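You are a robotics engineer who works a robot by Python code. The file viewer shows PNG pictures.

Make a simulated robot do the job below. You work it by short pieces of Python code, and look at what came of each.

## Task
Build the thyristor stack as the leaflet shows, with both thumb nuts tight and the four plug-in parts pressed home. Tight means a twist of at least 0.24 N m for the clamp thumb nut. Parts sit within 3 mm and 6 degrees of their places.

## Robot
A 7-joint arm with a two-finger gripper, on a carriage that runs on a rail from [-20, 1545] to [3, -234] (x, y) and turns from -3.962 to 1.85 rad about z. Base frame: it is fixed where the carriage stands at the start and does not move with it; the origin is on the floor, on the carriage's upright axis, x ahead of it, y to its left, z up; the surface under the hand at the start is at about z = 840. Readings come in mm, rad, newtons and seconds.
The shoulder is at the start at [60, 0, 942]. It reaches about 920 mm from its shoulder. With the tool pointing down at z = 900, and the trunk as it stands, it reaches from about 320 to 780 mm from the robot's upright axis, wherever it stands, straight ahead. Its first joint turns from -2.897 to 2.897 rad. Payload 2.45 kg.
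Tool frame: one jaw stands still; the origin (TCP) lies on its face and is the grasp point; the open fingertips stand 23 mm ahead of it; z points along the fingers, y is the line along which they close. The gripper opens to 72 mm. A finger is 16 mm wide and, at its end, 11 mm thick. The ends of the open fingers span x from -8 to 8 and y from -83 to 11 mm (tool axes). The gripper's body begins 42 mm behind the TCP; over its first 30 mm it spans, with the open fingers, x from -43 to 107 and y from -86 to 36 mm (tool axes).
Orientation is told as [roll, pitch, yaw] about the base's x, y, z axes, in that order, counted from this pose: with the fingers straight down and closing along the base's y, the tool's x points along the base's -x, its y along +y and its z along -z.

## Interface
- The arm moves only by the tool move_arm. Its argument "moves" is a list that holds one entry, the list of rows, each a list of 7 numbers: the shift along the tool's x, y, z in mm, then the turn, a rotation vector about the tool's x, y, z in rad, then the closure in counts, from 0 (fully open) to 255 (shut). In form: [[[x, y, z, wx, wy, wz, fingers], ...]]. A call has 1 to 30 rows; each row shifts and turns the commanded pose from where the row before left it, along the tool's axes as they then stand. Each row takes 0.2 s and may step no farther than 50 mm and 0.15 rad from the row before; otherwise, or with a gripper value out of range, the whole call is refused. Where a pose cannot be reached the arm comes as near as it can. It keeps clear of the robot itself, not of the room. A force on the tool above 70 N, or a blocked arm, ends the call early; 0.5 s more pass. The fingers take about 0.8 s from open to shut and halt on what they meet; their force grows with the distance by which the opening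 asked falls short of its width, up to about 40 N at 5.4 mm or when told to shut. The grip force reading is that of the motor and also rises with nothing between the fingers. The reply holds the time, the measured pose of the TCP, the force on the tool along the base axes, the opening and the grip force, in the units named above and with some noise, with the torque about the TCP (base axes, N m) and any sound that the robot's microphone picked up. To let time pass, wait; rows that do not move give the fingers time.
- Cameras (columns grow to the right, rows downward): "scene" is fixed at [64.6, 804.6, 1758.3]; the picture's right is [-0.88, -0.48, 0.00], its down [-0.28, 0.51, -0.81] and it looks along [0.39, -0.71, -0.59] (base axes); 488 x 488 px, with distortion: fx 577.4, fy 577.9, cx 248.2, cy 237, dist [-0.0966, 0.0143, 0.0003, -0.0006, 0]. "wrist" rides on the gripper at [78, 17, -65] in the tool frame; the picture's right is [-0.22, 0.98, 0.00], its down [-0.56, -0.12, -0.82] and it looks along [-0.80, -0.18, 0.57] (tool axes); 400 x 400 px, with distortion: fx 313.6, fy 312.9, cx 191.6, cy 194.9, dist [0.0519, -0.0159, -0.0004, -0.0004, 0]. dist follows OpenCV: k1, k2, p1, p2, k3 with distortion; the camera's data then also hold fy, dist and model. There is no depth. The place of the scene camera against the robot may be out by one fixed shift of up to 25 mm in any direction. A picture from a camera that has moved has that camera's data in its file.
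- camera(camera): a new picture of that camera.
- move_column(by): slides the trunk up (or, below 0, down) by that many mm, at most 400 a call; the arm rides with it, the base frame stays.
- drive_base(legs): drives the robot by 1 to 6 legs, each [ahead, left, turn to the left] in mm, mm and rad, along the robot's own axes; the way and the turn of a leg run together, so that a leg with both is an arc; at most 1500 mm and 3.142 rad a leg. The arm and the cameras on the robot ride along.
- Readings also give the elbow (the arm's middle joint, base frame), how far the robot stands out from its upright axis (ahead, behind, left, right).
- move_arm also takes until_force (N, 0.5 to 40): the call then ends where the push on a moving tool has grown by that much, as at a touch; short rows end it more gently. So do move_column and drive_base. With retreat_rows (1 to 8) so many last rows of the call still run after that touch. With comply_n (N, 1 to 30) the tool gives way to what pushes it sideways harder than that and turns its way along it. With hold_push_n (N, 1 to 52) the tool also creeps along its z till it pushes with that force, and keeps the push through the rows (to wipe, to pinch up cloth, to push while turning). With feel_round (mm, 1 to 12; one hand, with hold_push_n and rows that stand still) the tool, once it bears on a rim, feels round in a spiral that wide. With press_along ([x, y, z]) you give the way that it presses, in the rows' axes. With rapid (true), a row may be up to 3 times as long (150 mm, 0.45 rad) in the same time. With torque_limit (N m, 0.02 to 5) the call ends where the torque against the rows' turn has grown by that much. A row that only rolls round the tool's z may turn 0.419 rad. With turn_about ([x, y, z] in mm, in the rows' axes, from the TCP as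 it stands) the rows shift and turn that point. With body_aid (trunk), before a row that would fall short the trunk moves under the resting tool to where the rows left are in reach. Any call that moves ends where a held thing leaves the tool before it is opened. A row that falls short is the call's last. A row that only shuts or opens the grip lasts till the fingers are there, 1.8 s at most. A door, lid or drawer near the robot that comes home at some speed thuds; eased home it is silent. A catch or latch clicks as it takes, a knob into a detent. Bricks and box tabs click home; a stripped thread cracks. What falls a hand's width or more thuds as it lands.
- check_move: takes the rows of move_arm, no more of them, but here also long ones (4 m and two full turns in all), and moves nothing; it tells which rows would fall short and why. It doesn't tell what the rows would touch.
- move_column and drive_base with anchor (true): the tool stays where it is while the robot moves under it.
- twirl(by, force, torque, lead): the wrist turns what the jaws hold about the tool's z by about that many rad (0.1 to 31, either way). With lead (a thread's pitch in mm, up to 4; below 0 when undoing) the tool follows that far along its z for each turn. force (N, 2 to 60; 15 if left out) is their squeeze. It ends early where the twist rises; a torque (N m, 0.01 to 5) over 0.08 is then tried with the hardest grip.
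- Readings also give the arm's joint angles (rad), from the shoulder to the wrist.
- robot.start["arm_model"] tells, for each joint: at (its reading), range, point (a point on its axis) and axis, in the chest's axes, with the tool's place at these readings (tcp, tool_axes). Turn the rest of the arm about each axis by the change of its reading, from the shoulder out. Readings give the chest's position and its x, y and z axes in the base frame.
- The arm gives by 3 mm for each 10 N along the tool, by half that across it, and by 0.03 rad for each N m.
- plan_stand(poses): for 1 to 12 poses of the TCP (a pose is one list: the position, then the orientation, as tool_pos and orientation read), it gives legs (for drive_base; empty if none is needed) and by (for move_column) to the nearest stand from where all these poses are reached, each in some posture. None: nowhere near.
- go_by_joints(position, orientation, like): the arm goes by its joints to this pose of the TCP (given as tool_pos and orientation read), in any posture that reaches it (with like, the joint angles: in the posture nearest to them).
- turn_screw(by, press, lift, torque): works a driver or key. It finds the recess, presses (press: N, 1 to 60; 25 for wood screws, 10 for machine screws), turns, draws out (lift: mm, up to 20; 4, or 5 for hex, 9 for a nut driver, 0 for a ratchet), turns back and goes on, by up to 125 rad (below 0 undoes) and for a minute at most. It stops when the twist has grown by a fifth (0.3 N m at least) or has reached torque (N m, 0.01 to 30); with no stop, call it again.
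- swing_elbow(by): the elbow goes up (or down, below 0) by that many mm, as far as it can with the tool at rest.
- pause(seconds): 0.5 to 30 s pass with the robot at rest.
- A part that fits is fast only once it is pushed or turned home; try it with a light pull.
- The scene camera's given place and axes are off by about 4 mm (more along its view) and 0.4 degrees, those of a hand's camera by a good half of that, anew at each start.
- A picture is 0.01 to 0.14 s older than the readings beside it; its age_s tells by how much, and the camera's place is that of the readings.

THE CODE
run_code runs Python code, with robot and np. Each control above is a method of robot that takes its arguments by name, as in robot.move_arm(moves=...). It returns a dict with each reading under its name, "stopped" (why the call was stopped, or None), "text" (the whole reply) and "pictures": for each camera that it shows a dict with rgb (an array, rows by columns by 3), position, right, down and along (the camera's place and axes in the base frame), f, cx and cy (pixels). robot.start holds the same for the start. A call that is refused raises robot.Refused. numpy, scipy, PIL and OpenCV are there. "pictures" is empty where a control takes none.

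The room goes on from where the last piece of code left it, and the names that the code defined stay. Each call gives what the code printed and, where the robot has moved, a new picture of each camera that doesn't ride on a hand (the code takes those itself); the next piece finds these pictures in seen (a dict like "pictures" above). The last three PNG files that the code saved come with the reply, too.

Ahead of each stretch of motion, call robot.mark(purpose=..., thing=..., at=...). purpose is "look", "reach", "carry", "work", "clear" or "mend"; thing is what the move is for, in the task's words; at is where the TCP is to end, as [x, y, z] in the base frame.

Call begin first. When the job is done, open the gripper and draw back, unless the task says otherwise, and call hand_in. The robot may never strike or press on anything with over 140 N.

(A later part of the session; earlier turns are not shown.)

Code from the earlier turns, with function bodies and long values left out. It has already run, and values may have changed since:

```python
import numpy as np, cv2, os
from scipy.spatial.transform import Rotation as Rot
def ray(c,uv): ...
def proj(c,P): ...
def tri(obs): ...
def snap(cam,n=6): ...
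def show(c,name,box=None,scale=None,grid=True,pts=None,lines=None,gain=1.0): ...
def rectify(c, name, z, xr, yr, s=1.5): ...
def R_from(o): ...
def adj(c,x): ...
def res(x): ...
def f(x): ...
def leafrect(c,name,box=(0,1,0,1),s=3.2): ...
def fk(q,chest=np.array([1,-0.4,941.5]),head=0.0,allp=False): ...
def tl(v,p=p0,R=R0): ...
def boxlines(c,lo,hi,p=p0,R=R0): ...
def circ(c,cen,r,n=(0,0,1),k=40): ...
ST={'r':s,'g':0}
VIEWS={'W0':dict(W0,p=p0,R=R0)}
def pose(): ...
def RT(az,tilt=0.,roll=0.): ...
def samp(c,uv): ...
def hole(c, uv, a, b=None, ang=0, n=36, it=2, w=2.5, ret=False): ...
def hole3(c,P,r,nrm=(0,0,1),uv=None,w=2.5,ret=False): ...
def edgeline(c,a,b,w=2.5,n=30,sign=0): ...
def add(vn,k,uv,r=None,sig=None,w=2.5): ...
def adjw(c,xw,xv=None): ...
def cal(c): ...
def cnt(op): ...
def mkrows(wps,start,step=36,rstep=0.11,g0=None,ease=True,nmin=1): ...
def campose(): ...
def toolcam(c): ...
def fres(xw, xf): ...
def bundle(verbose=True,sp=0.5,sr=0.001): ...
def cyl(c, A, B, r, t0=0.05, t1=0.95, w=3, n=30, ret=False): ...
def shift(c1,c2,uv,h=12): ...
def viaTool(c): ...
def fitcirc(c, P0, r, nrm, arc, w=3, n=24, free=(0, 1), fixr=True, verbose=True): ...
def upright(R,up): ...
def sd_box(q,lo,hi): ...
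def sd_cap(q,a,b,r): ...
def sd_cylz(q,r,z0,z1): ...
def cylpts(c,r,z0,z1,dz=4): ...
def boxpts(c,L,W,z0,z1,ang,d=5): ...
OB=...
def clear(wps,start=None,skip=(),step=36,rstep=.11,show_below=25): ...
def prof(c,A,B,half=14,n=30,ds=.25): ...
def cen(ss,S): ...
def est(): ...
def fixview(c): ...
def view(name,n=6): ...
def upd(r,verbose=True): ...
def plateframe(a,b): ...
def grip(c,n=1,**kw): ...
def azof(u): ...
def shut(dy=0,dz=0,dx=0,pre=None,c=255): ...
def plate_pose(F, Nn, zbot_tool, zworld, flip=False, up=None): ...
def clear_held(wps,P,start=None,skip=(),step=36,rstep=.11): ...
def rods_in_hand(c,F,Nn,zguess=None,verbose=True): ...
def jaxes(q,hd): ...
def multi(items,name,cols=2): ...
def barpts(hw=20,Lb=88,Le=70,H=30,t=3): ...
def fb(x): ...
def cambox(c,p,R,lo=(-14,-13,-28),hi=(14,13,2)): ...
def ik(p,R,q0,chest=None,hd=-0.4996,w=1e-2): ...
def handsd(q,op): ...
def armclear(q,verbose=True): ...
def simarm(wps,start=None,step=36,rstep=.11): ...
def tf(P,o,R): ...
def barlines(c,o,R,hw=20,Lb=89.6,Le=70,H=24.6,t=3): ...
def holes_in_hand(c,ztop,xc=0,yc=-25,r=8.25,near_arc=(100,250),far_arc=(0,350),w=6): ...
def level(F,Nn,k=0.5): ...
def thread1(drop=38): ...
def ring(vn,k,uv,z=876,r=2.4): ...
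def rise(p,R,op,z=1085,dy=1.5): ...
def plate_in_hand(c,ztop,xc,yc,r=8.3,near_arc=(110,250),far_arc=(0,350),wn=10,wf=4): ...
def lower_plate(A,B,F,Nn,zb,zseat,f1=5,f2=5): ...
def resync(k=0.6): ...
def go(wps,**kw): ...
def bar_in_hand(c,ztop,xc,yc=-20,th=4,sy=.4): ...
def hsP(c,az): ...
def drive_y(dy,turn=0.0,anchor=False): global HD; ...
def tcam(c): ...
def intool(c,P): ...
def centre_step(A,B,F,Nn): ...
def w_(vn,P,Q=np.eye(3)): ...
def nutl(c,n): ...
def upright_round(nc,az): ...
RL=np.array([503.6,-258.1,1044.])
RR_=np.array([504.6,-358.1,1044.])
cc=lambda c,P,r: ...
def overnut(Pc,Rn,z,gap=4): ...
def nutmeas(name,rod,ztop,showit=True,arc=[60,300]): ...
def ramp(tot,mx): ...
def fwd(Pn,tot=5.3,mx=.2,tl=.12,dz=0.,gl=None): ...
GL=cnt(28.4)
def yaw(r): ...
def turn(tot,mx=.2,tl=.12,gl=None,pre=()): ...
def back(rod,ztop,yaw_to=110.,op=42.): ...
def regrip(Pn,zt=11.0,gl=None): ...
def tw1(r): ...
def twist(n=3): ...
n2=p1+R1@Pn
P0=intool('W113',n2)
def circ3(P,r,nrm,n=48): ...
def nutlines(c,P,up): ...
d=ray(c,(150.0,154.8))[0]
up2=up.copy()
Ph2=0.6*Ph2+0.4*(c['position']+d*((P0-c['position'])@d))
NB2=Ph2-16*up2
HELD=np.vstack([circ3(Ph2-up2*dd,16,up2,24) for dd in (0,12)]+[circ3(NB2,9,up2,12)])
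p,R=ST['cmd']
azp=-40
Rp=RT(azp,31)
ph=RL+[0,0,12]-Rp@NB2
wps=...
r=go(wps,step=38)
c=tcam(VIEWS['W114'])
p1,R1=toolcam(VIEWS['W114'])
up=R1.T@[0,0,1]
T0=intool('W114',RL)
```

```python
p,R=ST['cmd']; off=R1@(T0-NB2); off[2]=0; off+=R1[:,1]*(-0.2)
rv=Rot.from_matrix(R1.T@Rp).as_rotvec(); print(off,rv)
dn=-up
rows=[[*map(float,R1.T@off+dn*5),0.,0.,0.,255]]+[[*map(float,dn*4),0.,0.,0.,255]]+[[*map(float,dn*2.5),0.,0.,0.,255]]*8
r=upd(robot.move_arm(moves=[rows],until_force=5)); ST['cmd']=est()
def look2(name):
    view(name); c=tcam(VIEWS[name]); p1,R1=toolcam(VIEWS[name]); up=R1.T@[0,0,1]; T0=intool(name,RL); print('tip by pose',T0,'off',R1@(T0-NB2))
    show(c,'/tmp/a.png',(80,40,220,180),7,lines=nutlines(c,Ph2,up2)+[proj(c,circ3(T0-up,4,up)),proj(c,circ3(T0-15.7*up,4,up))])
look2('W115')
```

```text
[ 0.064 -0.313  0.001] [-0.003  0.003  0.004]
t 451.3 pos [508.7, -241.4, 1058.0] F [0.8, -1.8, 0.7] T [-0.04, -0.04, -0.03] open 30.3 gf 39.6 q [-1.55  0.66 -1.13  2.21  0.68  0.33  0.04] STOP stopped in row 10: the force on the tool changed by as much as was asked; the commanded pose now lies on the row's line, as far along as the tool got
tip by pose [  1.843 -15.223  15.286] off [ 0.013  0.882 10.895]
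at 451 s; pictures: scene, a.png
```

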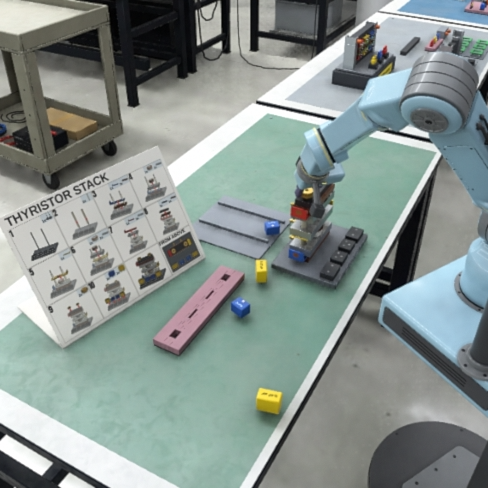

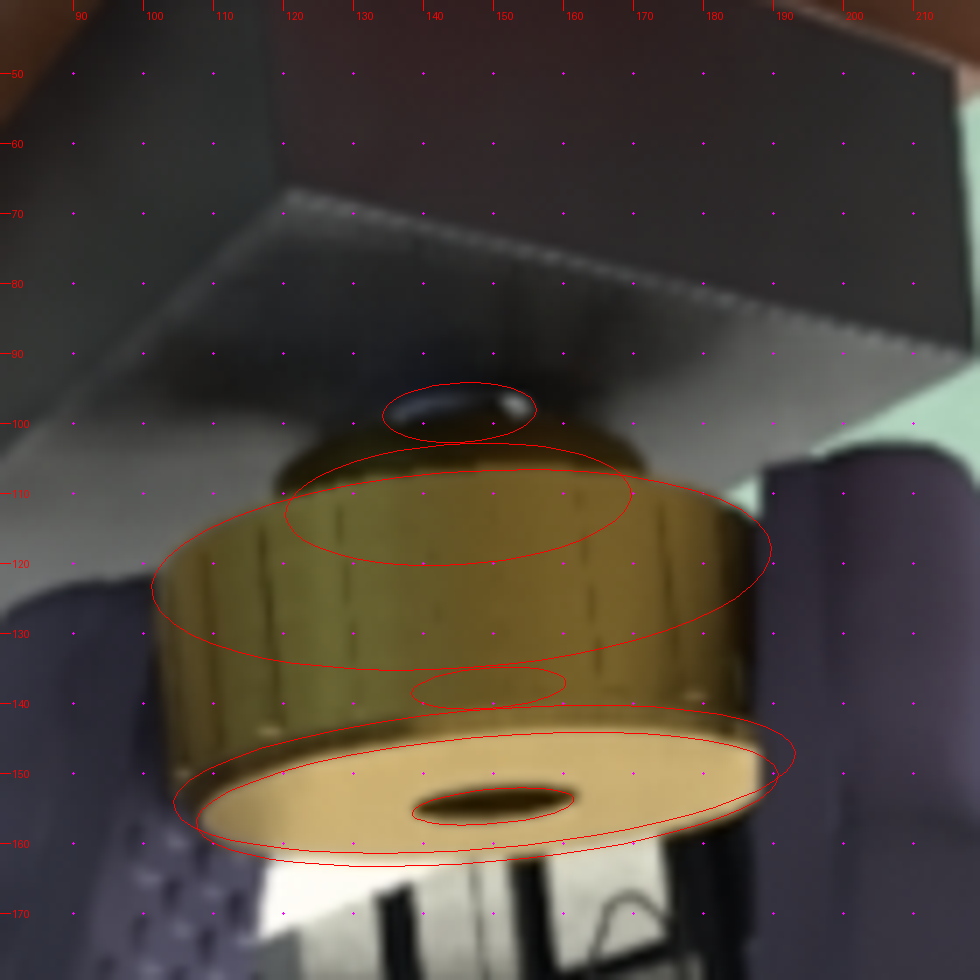

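```python
g=cnt(44); p,R=ST['cmd']; C=np.r_[RL[:2],1042.5]
wps=[(p+R[:,1]*5,R,g)]
for az,tl in [(-30,22),(-15,12),(5,3),(25,0),(45,0),(65,0),(88,0),(110,0)]:
    Rk=RT(az,tl); wps.append((C-Rk@[0,-22,17.3],Rk,g))
OB['nutL']=cylpts(RL[:2],16,1036,1049)
ST['g']=g; clear(wps,start=ST['cmd'],rstep=.135); simarm(wps,rstep=.135); go(wps,rstep=.135,dry=True); ST['g']=255
robot.mark(purpose='reach',thing='second thumb nut',at=wps[-1][0].tolist())
grip(g)
r=go(wps,rstep=.135); print(r['elbow'])
Pn,P0=nutmeas('W116',RL,1048.2)
```

```text
clearances [((0.7, 0.25), ('nutL', 'fix')), ((6.0, 15), ('nutL', 'mov')), ((7.4, 0.25), ('stack', 'fix')), ((7.7, 0.5), ('stack', 'mov')), ((14.2, 0.25), ('rodL', 'fix')), ((16.7, 2), ('rodL', 'mov'))] rows 22
   sim q [-0.69  0.4  -0.25  2.06 -0.06  0.82 -2.29] err 0.0 min arm clear 156
   arm clear {'upper': 367, 'hub': 440, 'root': 350, 'fore': 158} elbow [ 247. -234. 1465.]
22 every row is in reach
t 451.9 pos [507.9, -240.2, 1056.5] F [-0.27, -0.29, 0.21] T [0.01, 0.02, -0.02] open 43.5 gf 0.1 q [-1.55  0.67 -1.13  2.2   0.68  0.33  0.05] 
t 456.7 pos [483.9, -264.7, 1059.3] F [0.1, -1.1, -0.1] T [0.01, 0.02, 0.0] open 43.5 gf 0.1 q [-0.64  0.4  -0.19  2.05 -0.1   0.82 -2.26] 
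   rows 22 est [ 484.6 -265.1 1059.3] err [ 1.7  0.5 -0.5] [2.3 2.8 1.1] est-cmd [ 1.7  0.5 -0.5]
[247.1, -242.4, 1465.6]
  nut by pose [ -0.08 -20.26  11.07] hole [  0.07 -21.09  11.07] tip [  2.07 -20.07  15.27]
at 457 s; pictures: scene, a.png
```

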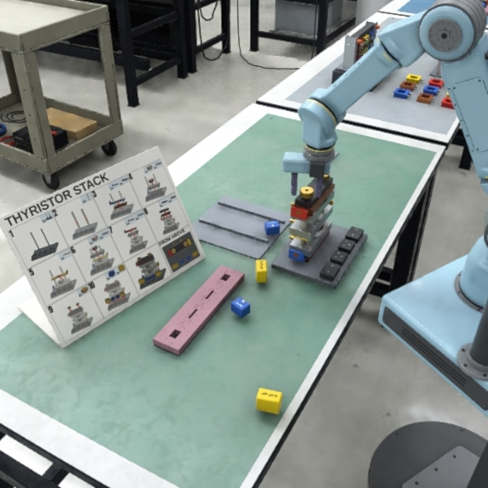

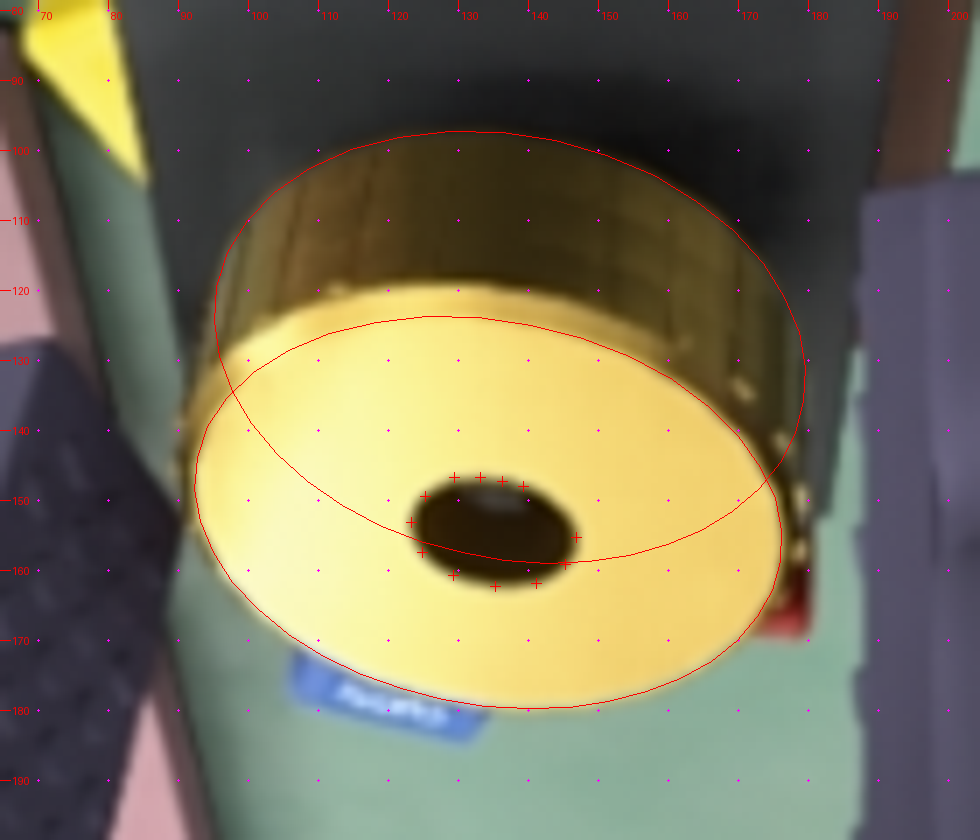

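```python
robot.mark(purpose='work',thing='second thumb nut',at=[496,-271,1058])
regrip((Pn*2+P0)/3,zt=11.5)
r,a=turn(5.6,pre=[[0.,0.,1.2,0.,0.,0.,GL]],mx=.205,tl=.14)
if not r['stopped']:
    r=back(RL,1047.1)
Pn,P0=nutmeas('W117',RL,1047.1)
```

```text
t 457.5 pos [487.6, -263.3, 1058.4] F [-0.2, 0.0, 0.6] T [-0.01, -0.03, -0.02] open 30.7 gf 18.9 q [-0.66  0.41 -0.22  2.04 -0.08  0.83 -2.27] 
t 466.3 pos [496.4, -272.7, 1057.3] F [3.0, -2.4, -0.1] T [-0.01, -0.04, -0.01] open 30.4 gf 16.8 q [-1.38  1.2  -1.65  2.02  0.65  1.79  2.  ] 
   turned 5.61 [325.2, 5.6, 1256.9] [-0.004, 0.003, 2.594]
t 471.1 pos [482.4, -264.1, 1057.4] F [0.8, 0.5, 0.0] T [0.01, 0.01, 0.0] open 41.6 gf 0.0 q [-0.65  0.4  -0.21  2.06 -0.08  0.81 -2.28] 
   back -5.61 [0.001, -0.001, 1.932] [247.1, -236.6, 1462.4]
  nut by pose [  1.23 -21.19  10.68] hole [  0.83 -21.64  10.68] tip [  1.12 -21.52  13.78]
at 471 s; pictures: scene, a.png
```

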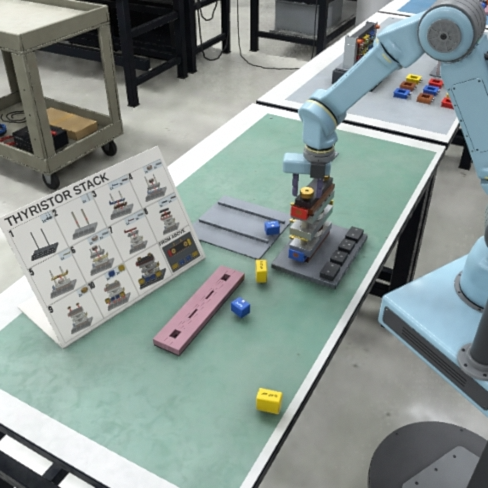

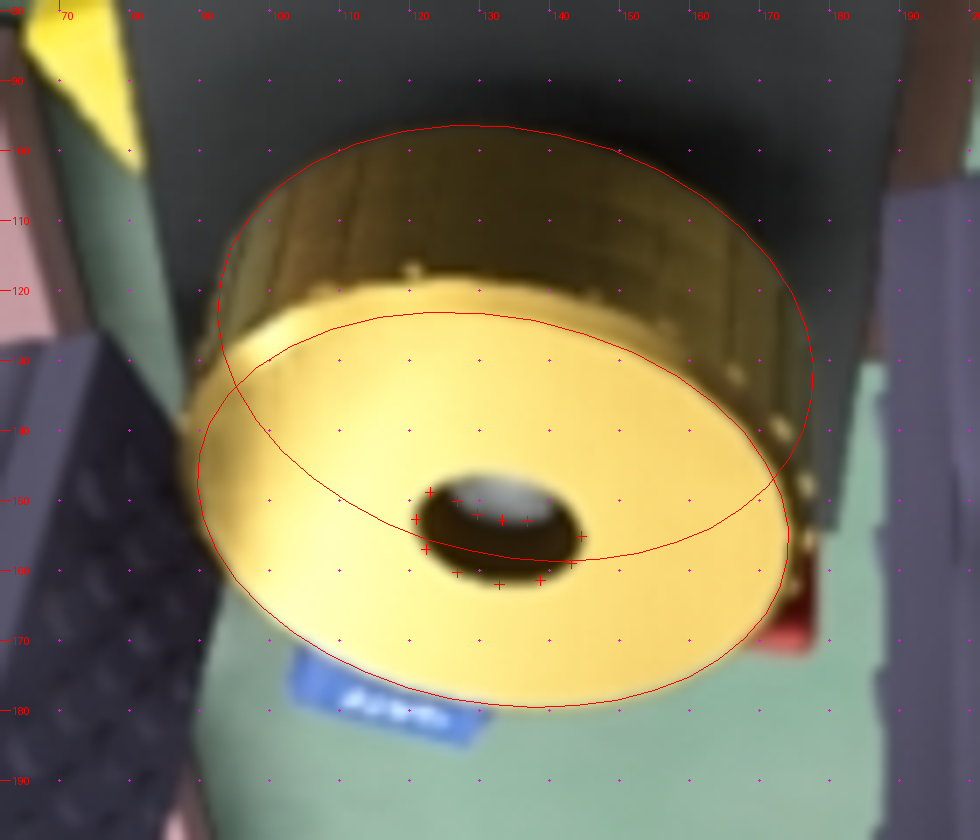

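```python
zt=1047.2
for k in range(2):
    regrip((Pn+P0)/2)
    r,a=turn(5.6,tl=.14); zt-=a*1.25/2/np.pi; print('   twist',round(tw1(r),3),'zt',round(zt,2))
    if r['stopped']: break
    r=back(RL,zt)
    Pn,P0=nutmeas('W118' if k==0 else 'W119',RL,zt)
    if np.linalg.norm(Pn-P0)>1.5: Pn=P0
```

```text
t 471.9 pos [488.5, -263.2, 1057.0] F [-1.1, 1.0, -0.3] T [0.02, -0.02, -0.01] open 30.9 gf 18.2 q [-0.65  0.41 -0.21  2.04 -0.09  0.82 -2.28] 
t 480.5 pos [496.3, -271.9, 1058.0] F [3.5, -1.8, -2.7] T [-0.07, -0.02, -0.01] open 30.9 gf 18.6 q [-1.38  1.19 -1.64  2.01  0.64  1.78  1.98] 
   turned 5.6 [324.8, 4.0, 1255.0] [-0.004, -0.008, 2.614]
   twist 0.051 zt 1046.09
t 486.0 pos [483.1, -265.4, 1058.1] F [0.0, 0.8, -0.1] T [-0.02, -0.01, -0.04] open 41.9 gf 0.1 q [-0.66  0.4  -0.21  2.05 -0.09  0.82 -2.26] 
   back -5.59 [0.002, 0.001, 1.913] [248.2, -235.8, 1461.6]
  nut by pose [  0.47 -21.71  12.29] hole [  0.36 -22.2   12.29] tip [  0.32 -22.27  14.37]
t 486.9 pos [488.0, -264.4, 1056.5] F [-1.4, -0.5, -0.3] T [-0.08, 0.16, -0.02] open 31.4 gf 19.4 q [-0.66  0.41 -0.21  2.04 -0.09  0.82 -2.25] 
t 494.7 pos [496.0, -270.9, 1056.9] F [1.5, -2.7, 0.0] T [-0.04, 0.07, -0.01] open 30.4 gf 16.0 q [-1.38  1.21 -1.65  2.01  0.65  1.8   1.99] 
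   turned 5.599 [329.5, 7.1, 1249.9] [-0.001, -0.002, 2.595]
   twist 0.032 zt 1044.97
t 499.6 pos [483.3, -266.0, 1056.1] F [1.1, 0.5, -0.7] T [0.01, -0.01, 0.0] open 41.5 gf 0.1 q [-0.64  0.4  -0.19  2.05 -0.1   0.81 -2.26] 
   back -5.61 [0.006, 0.002, 1.927] [245.5, -237.4, 1461.2]
  nut by pose [  0.04 -22.04  10.9 ] hole [  1.04 -21.43  10.9 ] tip [  0.98 -21.42  11.87]
at 500 s; pictures: scene, a.png
```

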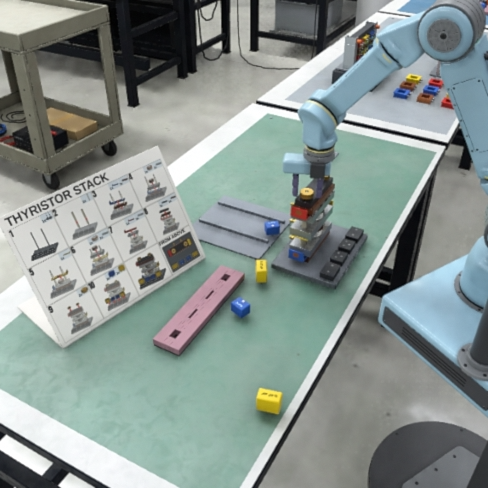

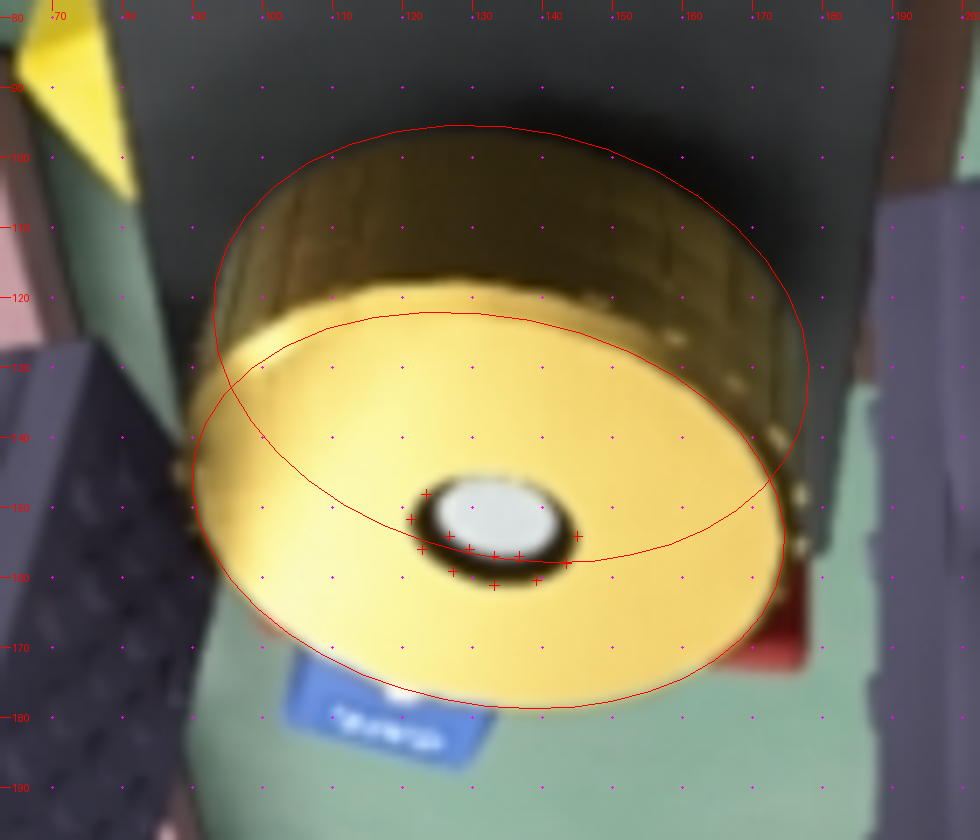

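```python
regrip((Pn+P0)/2)
r,a=turn(5.6,tl=.15); zt-=a*1.25/2/np.pi; print('   twist',round(tw1(r),3),'zt',round(zt,2))
if not r['stopped']:
    r=back(RL,zt)
Pn,P0=nutmeas('W120',RL,zt)
```

```text
t 500.4 pos [489.0, -264.2, 1056.4] F [-1.3, -1.9, -0.1] T [-0.03, 0.03, -0.01] open 30.8 gf 18.2 q [-0.64  0.42 -0.19  2.03 -0.1   0.83 -2.26] 
t 506.5 pos [513.9, -270.7, 1056.6] F [-0.5, 1.1, -0.3] T [0.0, 0.01, -0.04] open 30.8 gf 17.9 q [-1.34  0.94 -1.38  1.95  0.61  1.42  1.09] STOP stopped in row 23: the torque grew by the amount asked; the commanded pose is now the measured one
   turned 4.363 [306.7, -38.8, 1335.3] [0.002, 0.004, -2.439]
   twist -0.035 zt 1044.1
  nut by pose [ -0.14 -15.92  12.48] hole [  0.98 -15.72  12.48] tip [ -0.39 -15.74  12.58]
at 507 s; pictures: scene, a.png
```

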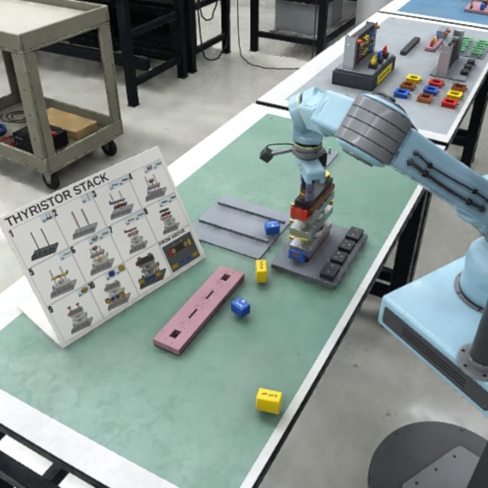

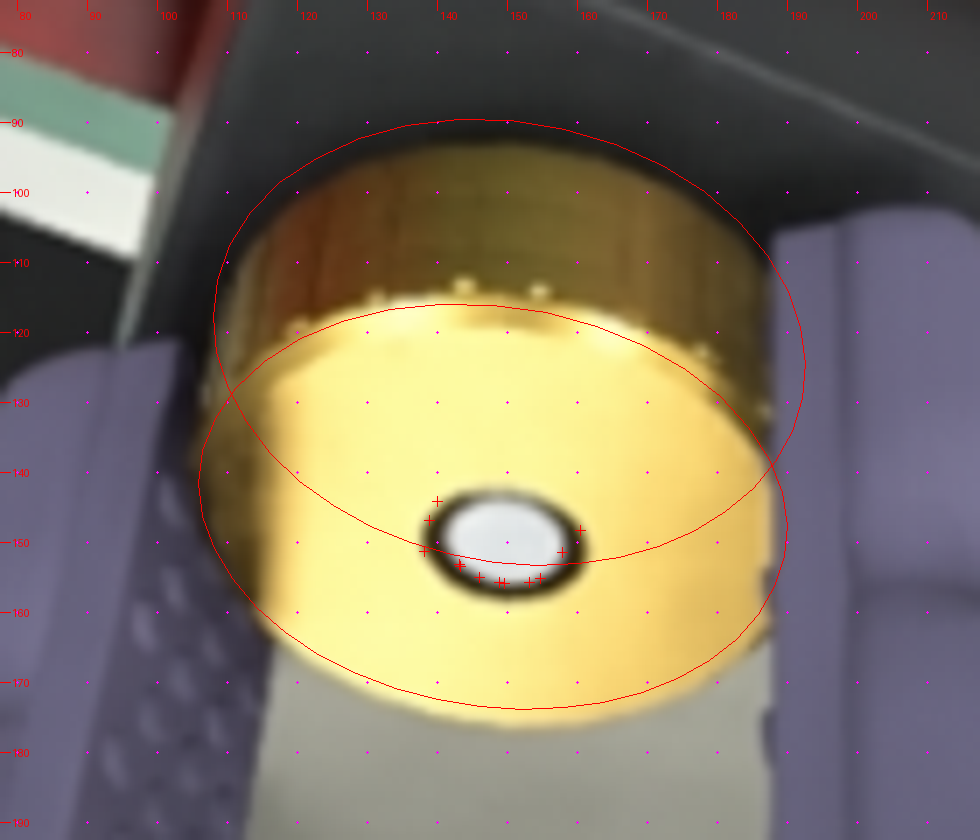

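```python
r,a=turn(1.25,mx=.08,tl=.36,gl=255,pre=[[0.]*6+[255]]); zt-=a*1.25/2/np.pi; print('   twist',round(tw1(r),3),'zt',round(zt,2)); print(r['text'])
```

```text
t 512.9 pos [494.5, -272.2, 1056.6] F [-1.4, 0.6, 0.3] T [0.06, -0.07, 0.26] open 30.4 gf 37.6 q [-1.38  1.19 -1.64  2.01  0.65  1.77  2.01] 
   turned 1.246 [322.5, 6.6, 1257.1] [0.001, -0.002, 2.598]
   twist 0.237 zt 1043.86
time: 512.9
tool_pos: [494.5, -272.2, 1056.6]
orientation: [0.001, -0.002, 2.598]
contact_force: [-1.4, 0.6, 0.3]
torque: [0.06, -0.07, 0.26]
opening: 30.4
grasp_force: 37.6
joint angles: [-1.381, 1.192, -1.642, 2.012, 0.646, 1.773, 2.009]
elbow: [322.5, 6.6, 1257.1]
joints allow a turn about the tool's z of: [1.745, -6.283]
trunk travel left (down, up): [-587.0, 3.0]
robot x, y, heading: [2.9, -234.1, -0.495]
stands out: [559.0, 1077.0, 1793.0, 245.0]
chest position: [3.1, -231.1, 1103.7]
chest axes: [[0.8785, -0.4777, 0.0001], [0.4777, 0.8785, 0.0001], [-0.0001, 0.0, 1.0]]
at 513 s; pictures: scene
```

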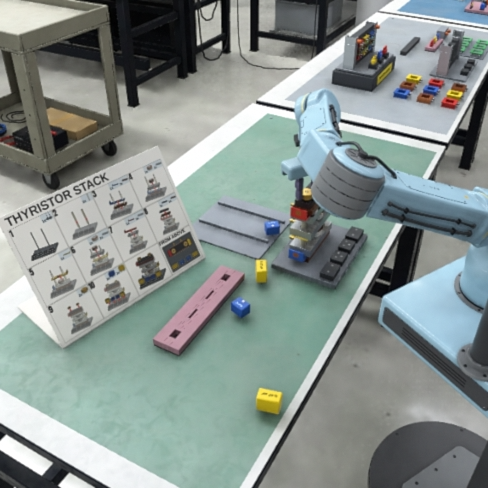

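```python
r=back(RL,zt,yaw_to=-35.)
Pn,P0=nutmeas('W121',RL,zt,arc=[-100,100])
if np.linalg.norm(Pn-P0)>1.5: Pn=P0
regrip((Pn+P0)/2,gl=255); print('   twist0',round(tw1(ST['r']),3))
r,a=turn(2.2,mx=.08,tl=.37,gl=255); zt-=a*1.25/2/np.pi; print('   twist',round(tw1(r),3),'zt',round(zt,2)); print(r['text'])
```

```text
t 516.1 pos [516.0, -239.8, 1056.9] F [-0.2, 0.1, -0.2] T [0.01, 0.05, 0.01] open 42.4 gf 0.1 q [-1.18  0.62 -0.88  1.94  0.35  1.03 -0.2 ] 
   back -3.07 [0.001, 0.002, -0.611] [272.9, -122.1, 1420.1]
  nut by pose [ -0.4  -22.63  12.17] hole [ -1.07 -22.58  12.17] tip [  0.08 -22.12  12.03]
t 516.8 pos [512.5, -245.9, 1055.8] F [-0.9, 2.2, 1.0] T [0.06, -0.06, -0.02] open 30.9 gf 40.0 q [-1.17  0.61 -0.88  1.96  0.35  1.02 -0.2 ] 
   twist0 0.011
t 525.4 pos [506.8, -273.5, 1053.6] F [-4.4, 5.5, -0.1] T [0.0, 0.02, 0.35] open 30.9 gf 40.0 q [-1.35  1.   -1.45  1.97  0.64  1.5   1.36] 
   turned 2.183 [312.9, -26.5, 1317.1] [-0.003, 0.002, -2.804]
   twist 0.314 zt 1043.42
time: 525.4
tool_pos: [506.8, -273.5, 1053.6]
orientation: [-0.003, 0.002, -2.804]
contact_force: [-4.4, 5.5, -0.1]
torque: [0.0, 0.02, 0.35]
opening: 30.9
grasp_force: 40.0
joint angles: [-1.349, 1.005, -1.45, 1.972, 0.639, 1.504, 1.358]
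elbow: [312.9, -26.5, 1317.1]
joints allow a turn about the tool's z of: [2.618, -6.283]
trunk travel left (down, up): [-587.0, 3.0]
robot x, y, heading: [2.9, -234.1, -0.495]
stands out: [558.0, 1077.0, 1793.0, 245.0]
chest position: [2.5, -230.2, 1103.7]
chest axes: [[0.8785, -0.4777, 0.0004], [0.4777, 0.8785, -0.0002], [-0.0003, 0.0004, 1.0]]
at 525 s; pictures: scene, a.png
```

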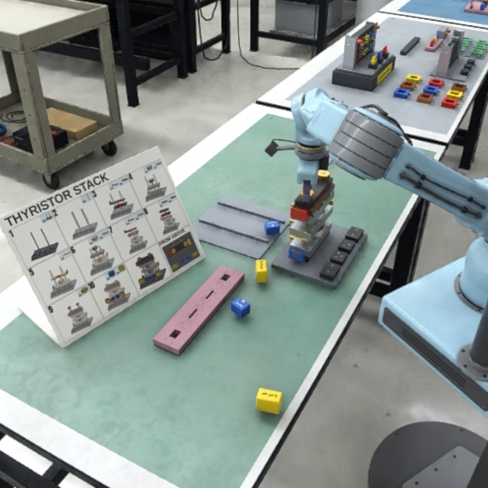

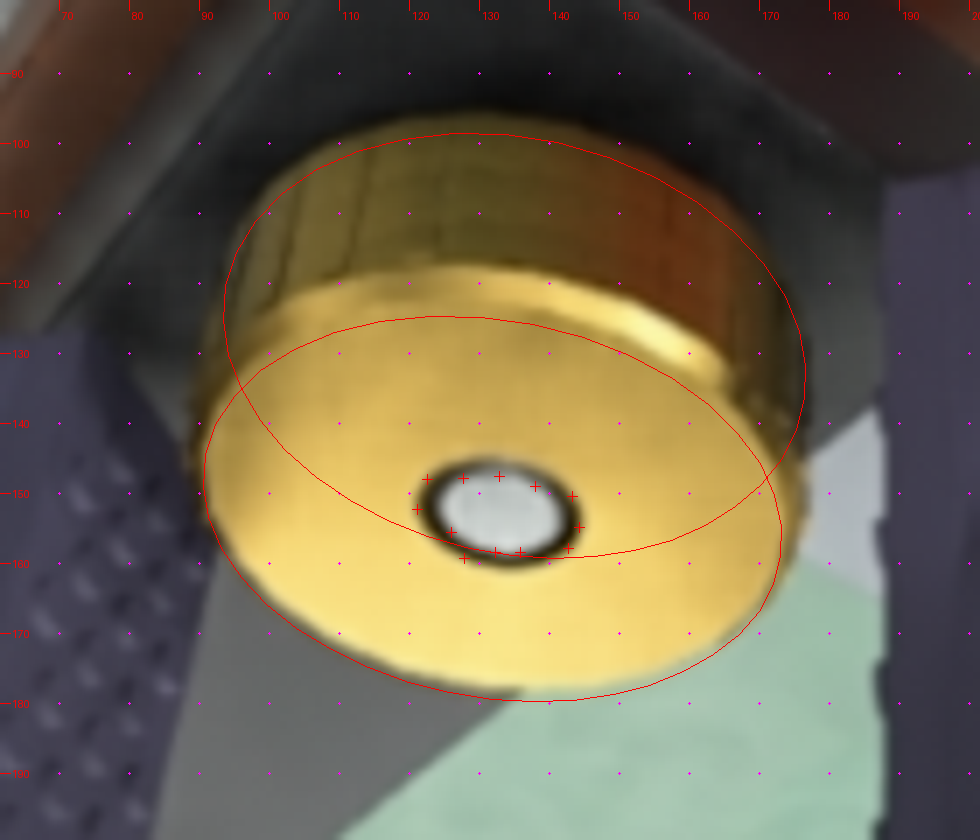

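```python
r,a=turn(0.95,mx=.08,tl=.3,gl=255); zt-=a*1.25/2/np.pi; print('   twist',round(tw1(r),3),'zt',round(zt,2)); print(r['text'])
twist(2)
Pn,P0=nutmeas('W122',RL,zt)
```

```text
t 528.3 pos [494.8, -271.7, 1054.6] F [1.4, 4.0, -2.7] T [0.05, -0.03, 0.51] open 30.3 gf 39.7 q [-1.38  1.2  -1.65  2.02  0.65  1.79  2.06] 
   turned 0.946 [326.6, 5.8, 1251.3] [-0.005, 0.001, 2.533]
   twist 0.492 zt 1043.23
time: 528.3
tool_pos: [494.8, -271.7, 1054.6]
orientation: [-0.005, 0.001, 2.533]
contact_force: [1.4, 4.0, -2.7]
torque: [0.05, -0.03, 0.51]
opening: 30.3
grasp_force: 39.7
joint angles: [-1.381, 1.203, -1.649, 2.019, 0.653, 1.787, 2.059]
elbow: [326.6, 5.8, 1251.3]
joints allow a turn about the tool's z of: [1.745, -6.283]
trunk travel left (down, up): [-587.0, 3.0]
robot x, y, heading: [2.9, -234.1, -0.495]
stands out: [556.0, 1077.0, 1793.0, 245.0]
chest position: [3.0, -230.2, 1104.1]
chest axes: [[0.8785, -0.4777, 0.0], [0.4777, 0.8785, -0.0004], [0.0002, 0.0004, 1.0]]
   twist [0.492 0.478 0.476] mean 0.482 F [1.75, 4.06, -2.79]
  nut by pose [ -0.54 -15.67  11.89] hole [  0.3  -15.24  11.89] tip [ -0.11 -15.36  11.12]
at 529 s; pictures: scene, a.png
```

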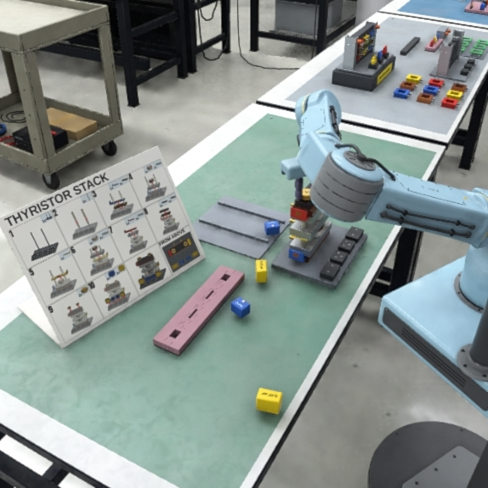

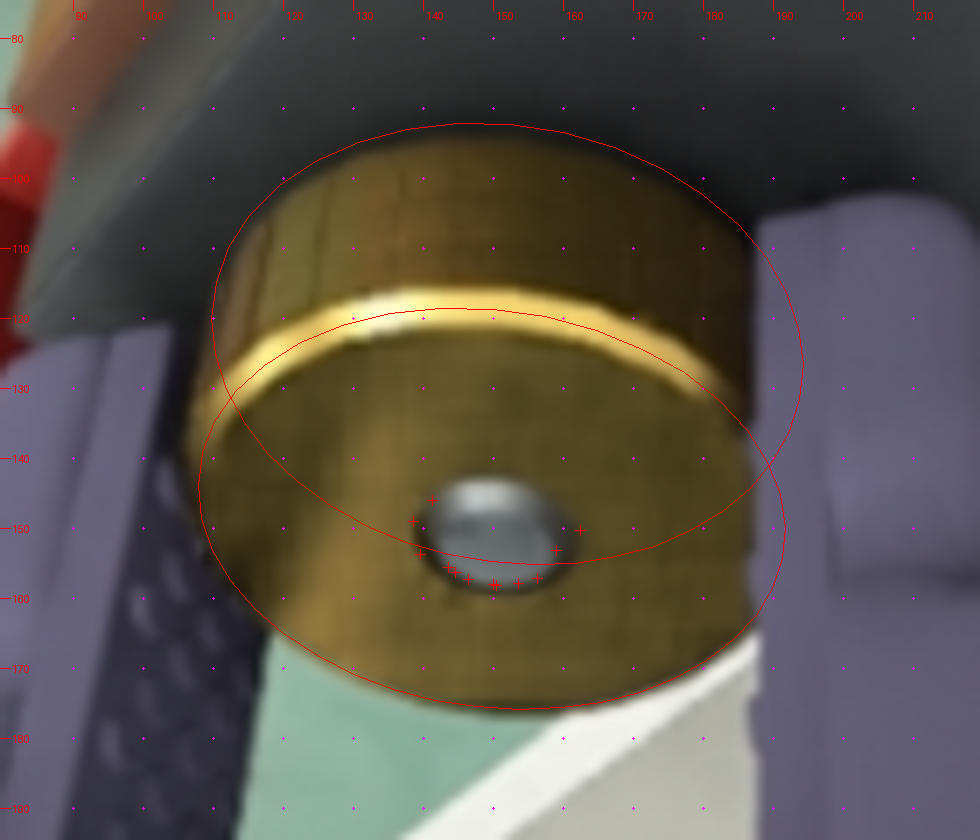

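```python
g=cnt(44); ST['cmd']=est(); p,R=ST['cmd']; y=np.degrees(yaw(ST['r']))
OB['nutL']=cylpts(RL[:2],16,1031,1043.3)
def ov(Pc,az,z): Rk=RT(az); return (np.r_[Pc[:2],z]+Rk[:,1]*21.5,Rk,g)
mid=(RL+RR_)/2
wps=[(p+R[:,1]*5+[0,0,2],R,g),ov(RL,y+12,1078),ov((RL*3+RR_)/4,y+50,1088),ov((RL+RR_*3)/4,y+105,1088),ov(RR_,292,1078),ov(RR_,300,1054.5)]
ST['g']=g; clear(wps,start=ST['cmd'],rstep=.135,step=22); simarm(wps,rstep=.135,step=22); go(wps,rstep=.135,step=22,dry=True); ST['g']=255
robot.mark(purpose='reach',thing='first thumb nut',at=wps[-1][0].tolist())
grip(g)
r=go(wps,rstep=.135,step=22); print(r['elbow'])
def nutmeas2(name,rod,ztop):
    view(name); c=tcam(VIEWS[name]); P0=intool(name,np.r_[rod[:2],ztop])
    Pb,pb=fitcirc(c,P0+[0,0,12],16,[0,0,-1],[-60,60],w=3,verbose=False)
    Pn,pn=fitcirc(c,P0,15,[0,0,-1],[130,230],w=3,verbose=False)
    print('  nut by pose',P0.round(2),'bottom',Pb.round(2),'top',Pn.round(2))
    Pm=np.r_[(Pb[:2]+Pn[:2])/2,P0[2]]; u=proj(c,Pm); show(c,'/tmp/a.png',(u[0]-70,u[1]-75,u[0]+70,u[1]+45),7,pts=np.vstack([pn[::3],pb[::3]]),lines=[cc(c,Pm,15),cc(c,Pm+[0,0,12],16)])
    return Pm,P0
Pn,P0=nutmeas2('W123',RR_,1042.85)
```

```text
clearances [((1.1, 0.25), ('nutL', 'fix')), ((4.9, 22), ('stack', 'fix')), ((4.9, 22), ('stack', 'mov')), ((5.4, 21.25), ('nut1', 'fix')), ((6.5, 22), ('nut1', 'mov')), ((6.9, 1.25), ('nutL', 'mov')), ((11.6, 0.25), ('rodL', 'fix')), ((17.3, 22), ('rodR', 'mov'))] rows 22
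   sim q [-0.94  0.66 -0.9   1.89  0.36  1.07 -0.02] err 0.0 min arm clear 153
   arm clear {'upper': 330, 'hub': 359, 'root': 296, 'fore': 153} elbow [ 310. -171. 1410.]
22 every row is in reach
t 530.2 pos [494.7, -272.0, 1054.6] F [-0.32, 0.18, 0.21] T [-0.03, 0.04, 0.03] open 44.6 gf 0.0 q [-1.38  1.2  -1.65  2.02  0.65  1.79  2.06] 
t 535.1 pos [520.5, -347.4, 1054.0] F [-0.5, 0.2, -1.1] T [0.0, -0.02, -0.01] open 44.6 gf 0.1 q [-0.93  0.65 -0.88  1.9   0.35  1.06  0.02] 
   rows 22 est [ 521.1 -348.5 1053.9] err [-2.1 -1.2 -0.6] [  0.1   3.5 -15.3] est-cmd [-2.1 -1.2 -0.6]
[307.0, -179.3, 1410.7]
  nut by pose [ -0.39 -19.05  11.13] bottom [  0.21 -18.98  23.13] top [  0.54 -18.71  11.13]
at 535 s; pictures: scene, a.png
```

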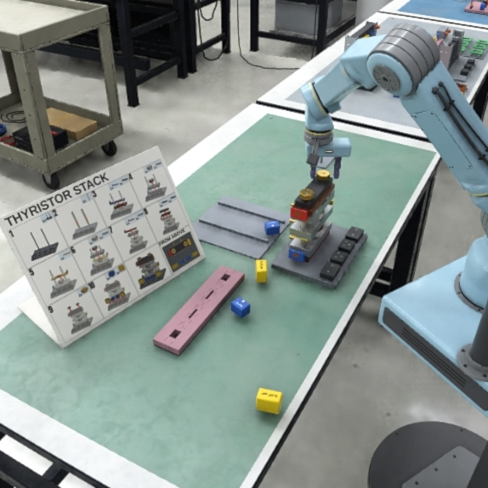

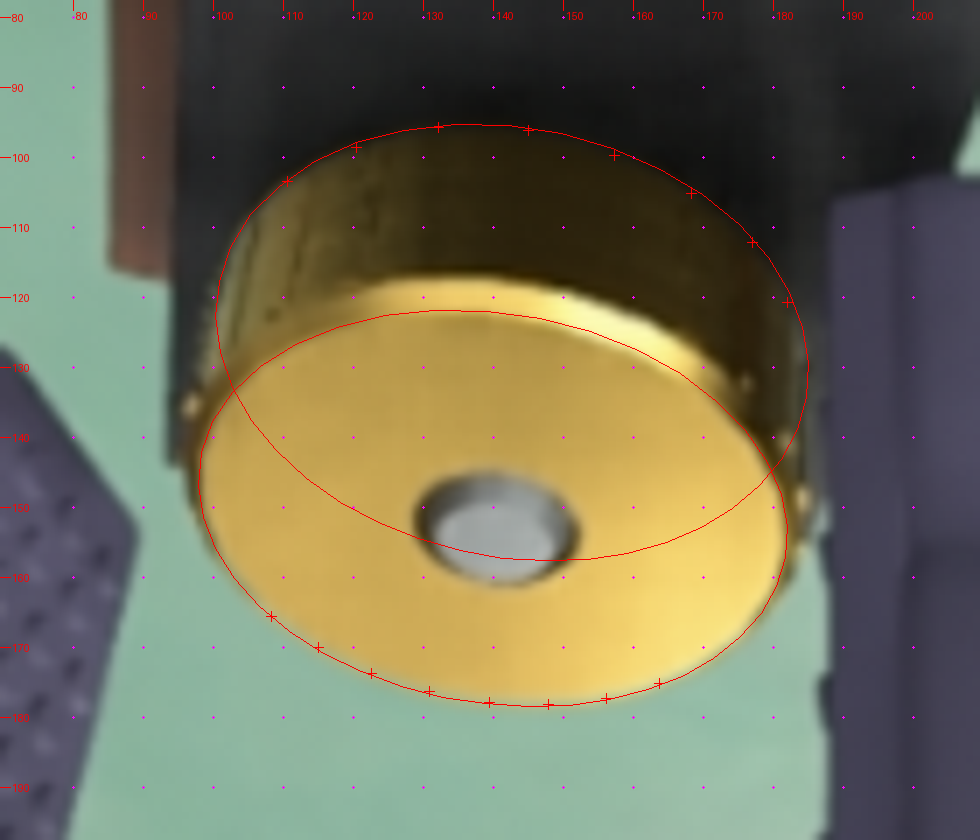

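```python
robot.mark(purpose='work',thing='first thumb nut',at=[518,-351,1054])
regrip(Pn,gl=255); print('   twist0',round(tw1(ST['r']),3))
r,a=turn(1.1,mx=.04,tl=.40,gl=255); print('   twist',round(tw1(r),3)); print(r['text'])
```

```text
t 535.8 pos [517.5, -349.7, 1053.3] F [-0.3, 0.5, -0.5] T [0.02, 0.0, -0.02] open 30.8 gf 39.9 q [-0.93  0.64 -0.88  1.91  0.35  1.05  0.02] 
   twist0 -0.011
t 537.7 pos [518.9, -353.3, 1054.1] F [-1.6, 0.4, 0.2] T [-0.02, -0.09, -0.15] open 30.0 gf 39.7 q [-0.96  0.68 -0.95  1.9   0.4   1.09  0.15] STOP stopped in row 7: the torque grew by the amount asked; the commanded pose is now the measured one
   turned 0.208 [312.5, -168.0, 1408.8] [0.0, 0.001, -1.27]
   twist -0.137
time: 537.7
tool_pos: [518.9, -353.3, 1054.1]
orientation: [0.0, 0.001, -1.27]
contact_force: [-1.6, 0.4, 0.2]
torque: [-0.02, -0.09, -0.15]
opening: 30.0
grasp_force: 39.7
joint angles: [-0.962, 0.677, -0.949, 1.902, 0.396, 1.091, 0.15]
elbow: [312.5, -168.0, 1408.8]
joints allow a turn about the tool's z of: [4.363, -4.538]
trunk travel left (down, up): [-586.0, 4.0]
robot x, y, heading: [2.9, -234.1, -0.495]
stands out: [575.0, 1078.0, 1793.0, 245.0]
chest position: [2.8, -230.6, 1104.0]
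chest axes: [[0.8785, -0.4777, 0.0], [0.4777, 0.8785, 0.0], [0.0, 0.0, 1.0]]
stopped in row 7: the torque grew by the amount asked; the commanded pose is now the measured one
at 538 s; pictures: scene
```

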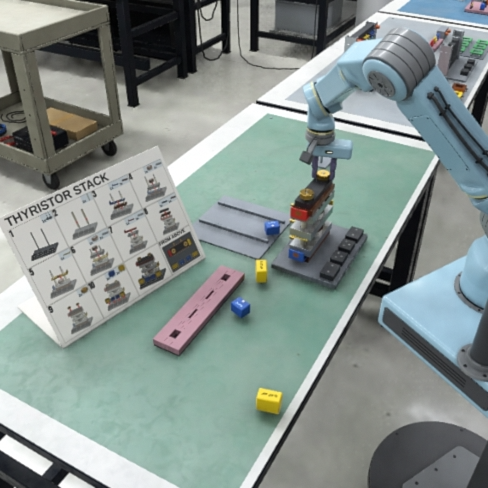

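```python
r,a=turn(0.09,mx=.03,tl=.9,gl=255); print('   twist',round(tw1(r),3)); twist(1); print(r['text'])
```

```text
t 539.2 pos [519.7, -355.1, 1054.2] F [0.4, -0.3, 0.1] T [0.01, 0.11, 0.48] open 30.0 gf 39.6 q [-0.97  0.69 -0.97  1.9   0.41  1.1   0.2 ] 
   turned 0.068 [316.9, -163.9, 1403.7] [0.0, 0.004, -1.338]
   twist 0.474
   twist [0.474 0.346] mean 0.41 F [0.15, -0.88, 0.74]
time: 539.2
tool_pos: [519.7, -355.1, 1054.2]
orientation: [0.0, 0.004, -1.338]
contact_force: [0.4, -0.3, 0.1]
torque: [0.01, 0.11, 0.48]
opening: 30.0
grasp_force: 39.6
joint angles: [-0.97, 0.686, -0.967, 1.901, 0.407, 1.101, 0.202]
elbow: [316.9, -163.9, 1403.7]
joints allow a turn about the tool's z of: [4.189, -4.538]
trunk travel left (down, up): [-586.0, 4.0]
robot x, y, heading: [2.9, -234.1, -0.495]
stands out: [575.0, 1078.0, 1793.0, 245.0]
chest position: [2.8, -230.6, 1103.9]
chest axes: [[0.8785, -0.4777, 0.0], [0.4777, 0.8785, 0.0], [0.0, 0.0, 1.0]]
at 540 s; pictures: scene
```

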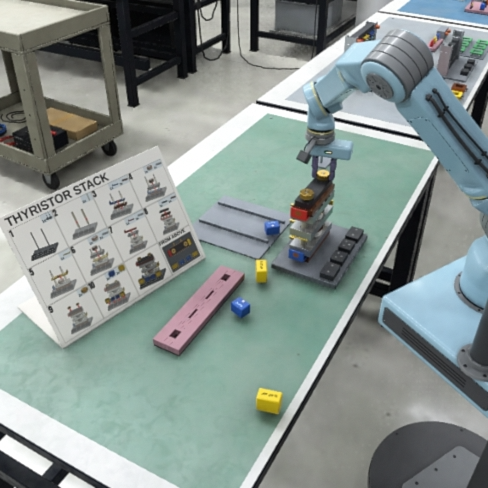

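```python
def seenin(P,maxn=8):
    out=[]
    for n in VIEWS:
        try: c=cal(n)
        except Exception: continue
        d=np.array(P)-c['position']; z=d@c['along']
        if z<20: continue
        u=proj(c,P); W=c['rgb'].shape[0]
        if 8<u[0]<W-8 and 8<u[1]<(W-8 if W==488 else 262) and (d@c['along'])/np.linalg.norm(d)>.7: out.append((round(float(np.linalg.norm(d))/c['f'],2),n,u.round(0).tolist()))
    return sorted(out)[:maxn]
PL={'gate1':(610,-320,880),'cap1':(560,-150,880),'gate2':(550,-15,880),'cap2':(367.5,181.5,880)}
for k,P in PL.items(): print(k,seenin(P,16))
def crops(P,names,half=40,out='/tmp/a.png',cols=4,size=330,lines=None):
    items=[]
    for n in names:
        c=cal(n); u=proj(c,P); h=half*c['f']/np.linalg.norm(np.array(P)-c['position']); sc=max(1,int(round(size/(2*h))))
        items.append((c,(u[0]-h,u[1]-h,u[0]+h,u[1]+h),sc,dict(lines=lines(c) if lines else None)))
    multi(items,out,cols)
crops(PL['gate1'],[x[1] for x in seenin(PL['gate1'],16)])
```

```text
gate1 [(0.69, 'W16', [283.0, 81.0]), (0.69, 'W17', [284.0, 101.0]), (0.75, 'W9', [119.0, 131.0]), (0.76, 'W8', [113.0, 109.0]), (0.95, 'W108', [264.0, 74.0]), (0.97, 'W101', [236.0, 87.0]), (0.97, 'W97', [289.0, 36.0]), (0.98, 'W96', [290.0, 30.0]), (0.99, 'W102', [130.0, 98.0]), (0.99, 'W103', [130.0, 98.0]), (1.01, 'W121', [206.0, 110.0]), (1.04, 'W94', [285.0, 21.0]), (1.04, 'W95', [285.0, 21.0]), (1.04, 'W99', [188.0, 128.0]), (1.06, 'W100', [236.0, 67.0]), (1.39, 'W0', [301.0, 152.0])]
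cap1 [(0.9, 'W46', [134.0, 253.0]), (0.9, 'W47', [134.0, 253.0]), (0.92, 'W45', [135.0, 245.0]), (0.93, 'W55', [148.0, 234.0]), (0.93, 'W56', [148.0, 234.0]), (0.93, 'W61', [136.0, 223.0]), (0.96, 'W122', [20.0, 28.0]), (0.96, 'Wt', [9.0, 15.0]), (0.97, 'W44', [142.0, 210.0]), (0.97, 'W65', [141.0, 204.0]), (0.97, 'W66', [141.0, 204.0]), (1.02, 'W116', [94.0, 90.0]), (1.02, 'W117', [91.0, 90.0]), (1.02, 'W118', [93.0, 92.0]), (1.02, 'W119', [90.0, 94.0]), (1.02, 'W71', [141.0, 185.0])]
gate2 [(1.32, 'W117', [112.0, 180.0]), (1.32, 'W118', [115.0, 181.0]), (1.32, 'W119', [112.0, 183.0]), (1.33, 'W116', [115.0, 179.0]), (1.33, 'W65', [183.0, 258.0]), (1.33, 'W66', [183.0, 258.0]), (1.36, 'W71', [181.0, 242.0]), (1.39, 'W22', [186.0, 231.0]), (1.4, 'W64', [183.0, 228.0]), (1.42, 'W35', [187.0, 220.0]), (1.42, 'W40', [183.0, 215.0]), (1.42, 'W60', [182.0, 217.0]), (1.42, 'W70', [182.0, 217.0]), (1.43, 'W21', [185.0, 216.0]), (1.43, 'W54', [189.0, 220.0]), (1.49, 'W20', [184.0, 194.0])]
cap2 [(0.37, 'W58', [343.0, 219.0]), (0.37, 'W59', [344.0, 218.0]), (0.46, 'W57', [305.0, 128.0]), (1.9, 'W116', [223.0, 250.0]), (1.9, 'W117', [220.0, 252.0]), (1.9, 'W118', [224.0, 252.0]), (1.9, 'W119', [219.0, 253.0]), (1.9, 'W122', [71.0, 245.0]), (1.9, 'Wt', [50.0, 241.0]), (1.91, 'S0', [269.0, 396.0]), (1.91, 'S13', [269.0, 396.0]), (1.91, 'S14', [269.0, 396.0]), (1.98, 'W40', [306.0, 259.0]), (1.98, 'W60', [304.0, 260.0]), (1.98, 'W70', [305.0, 260.0]), (1.99, 'W21', [307.0, 259.0])]
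at 540 s; pictures: a.png
```

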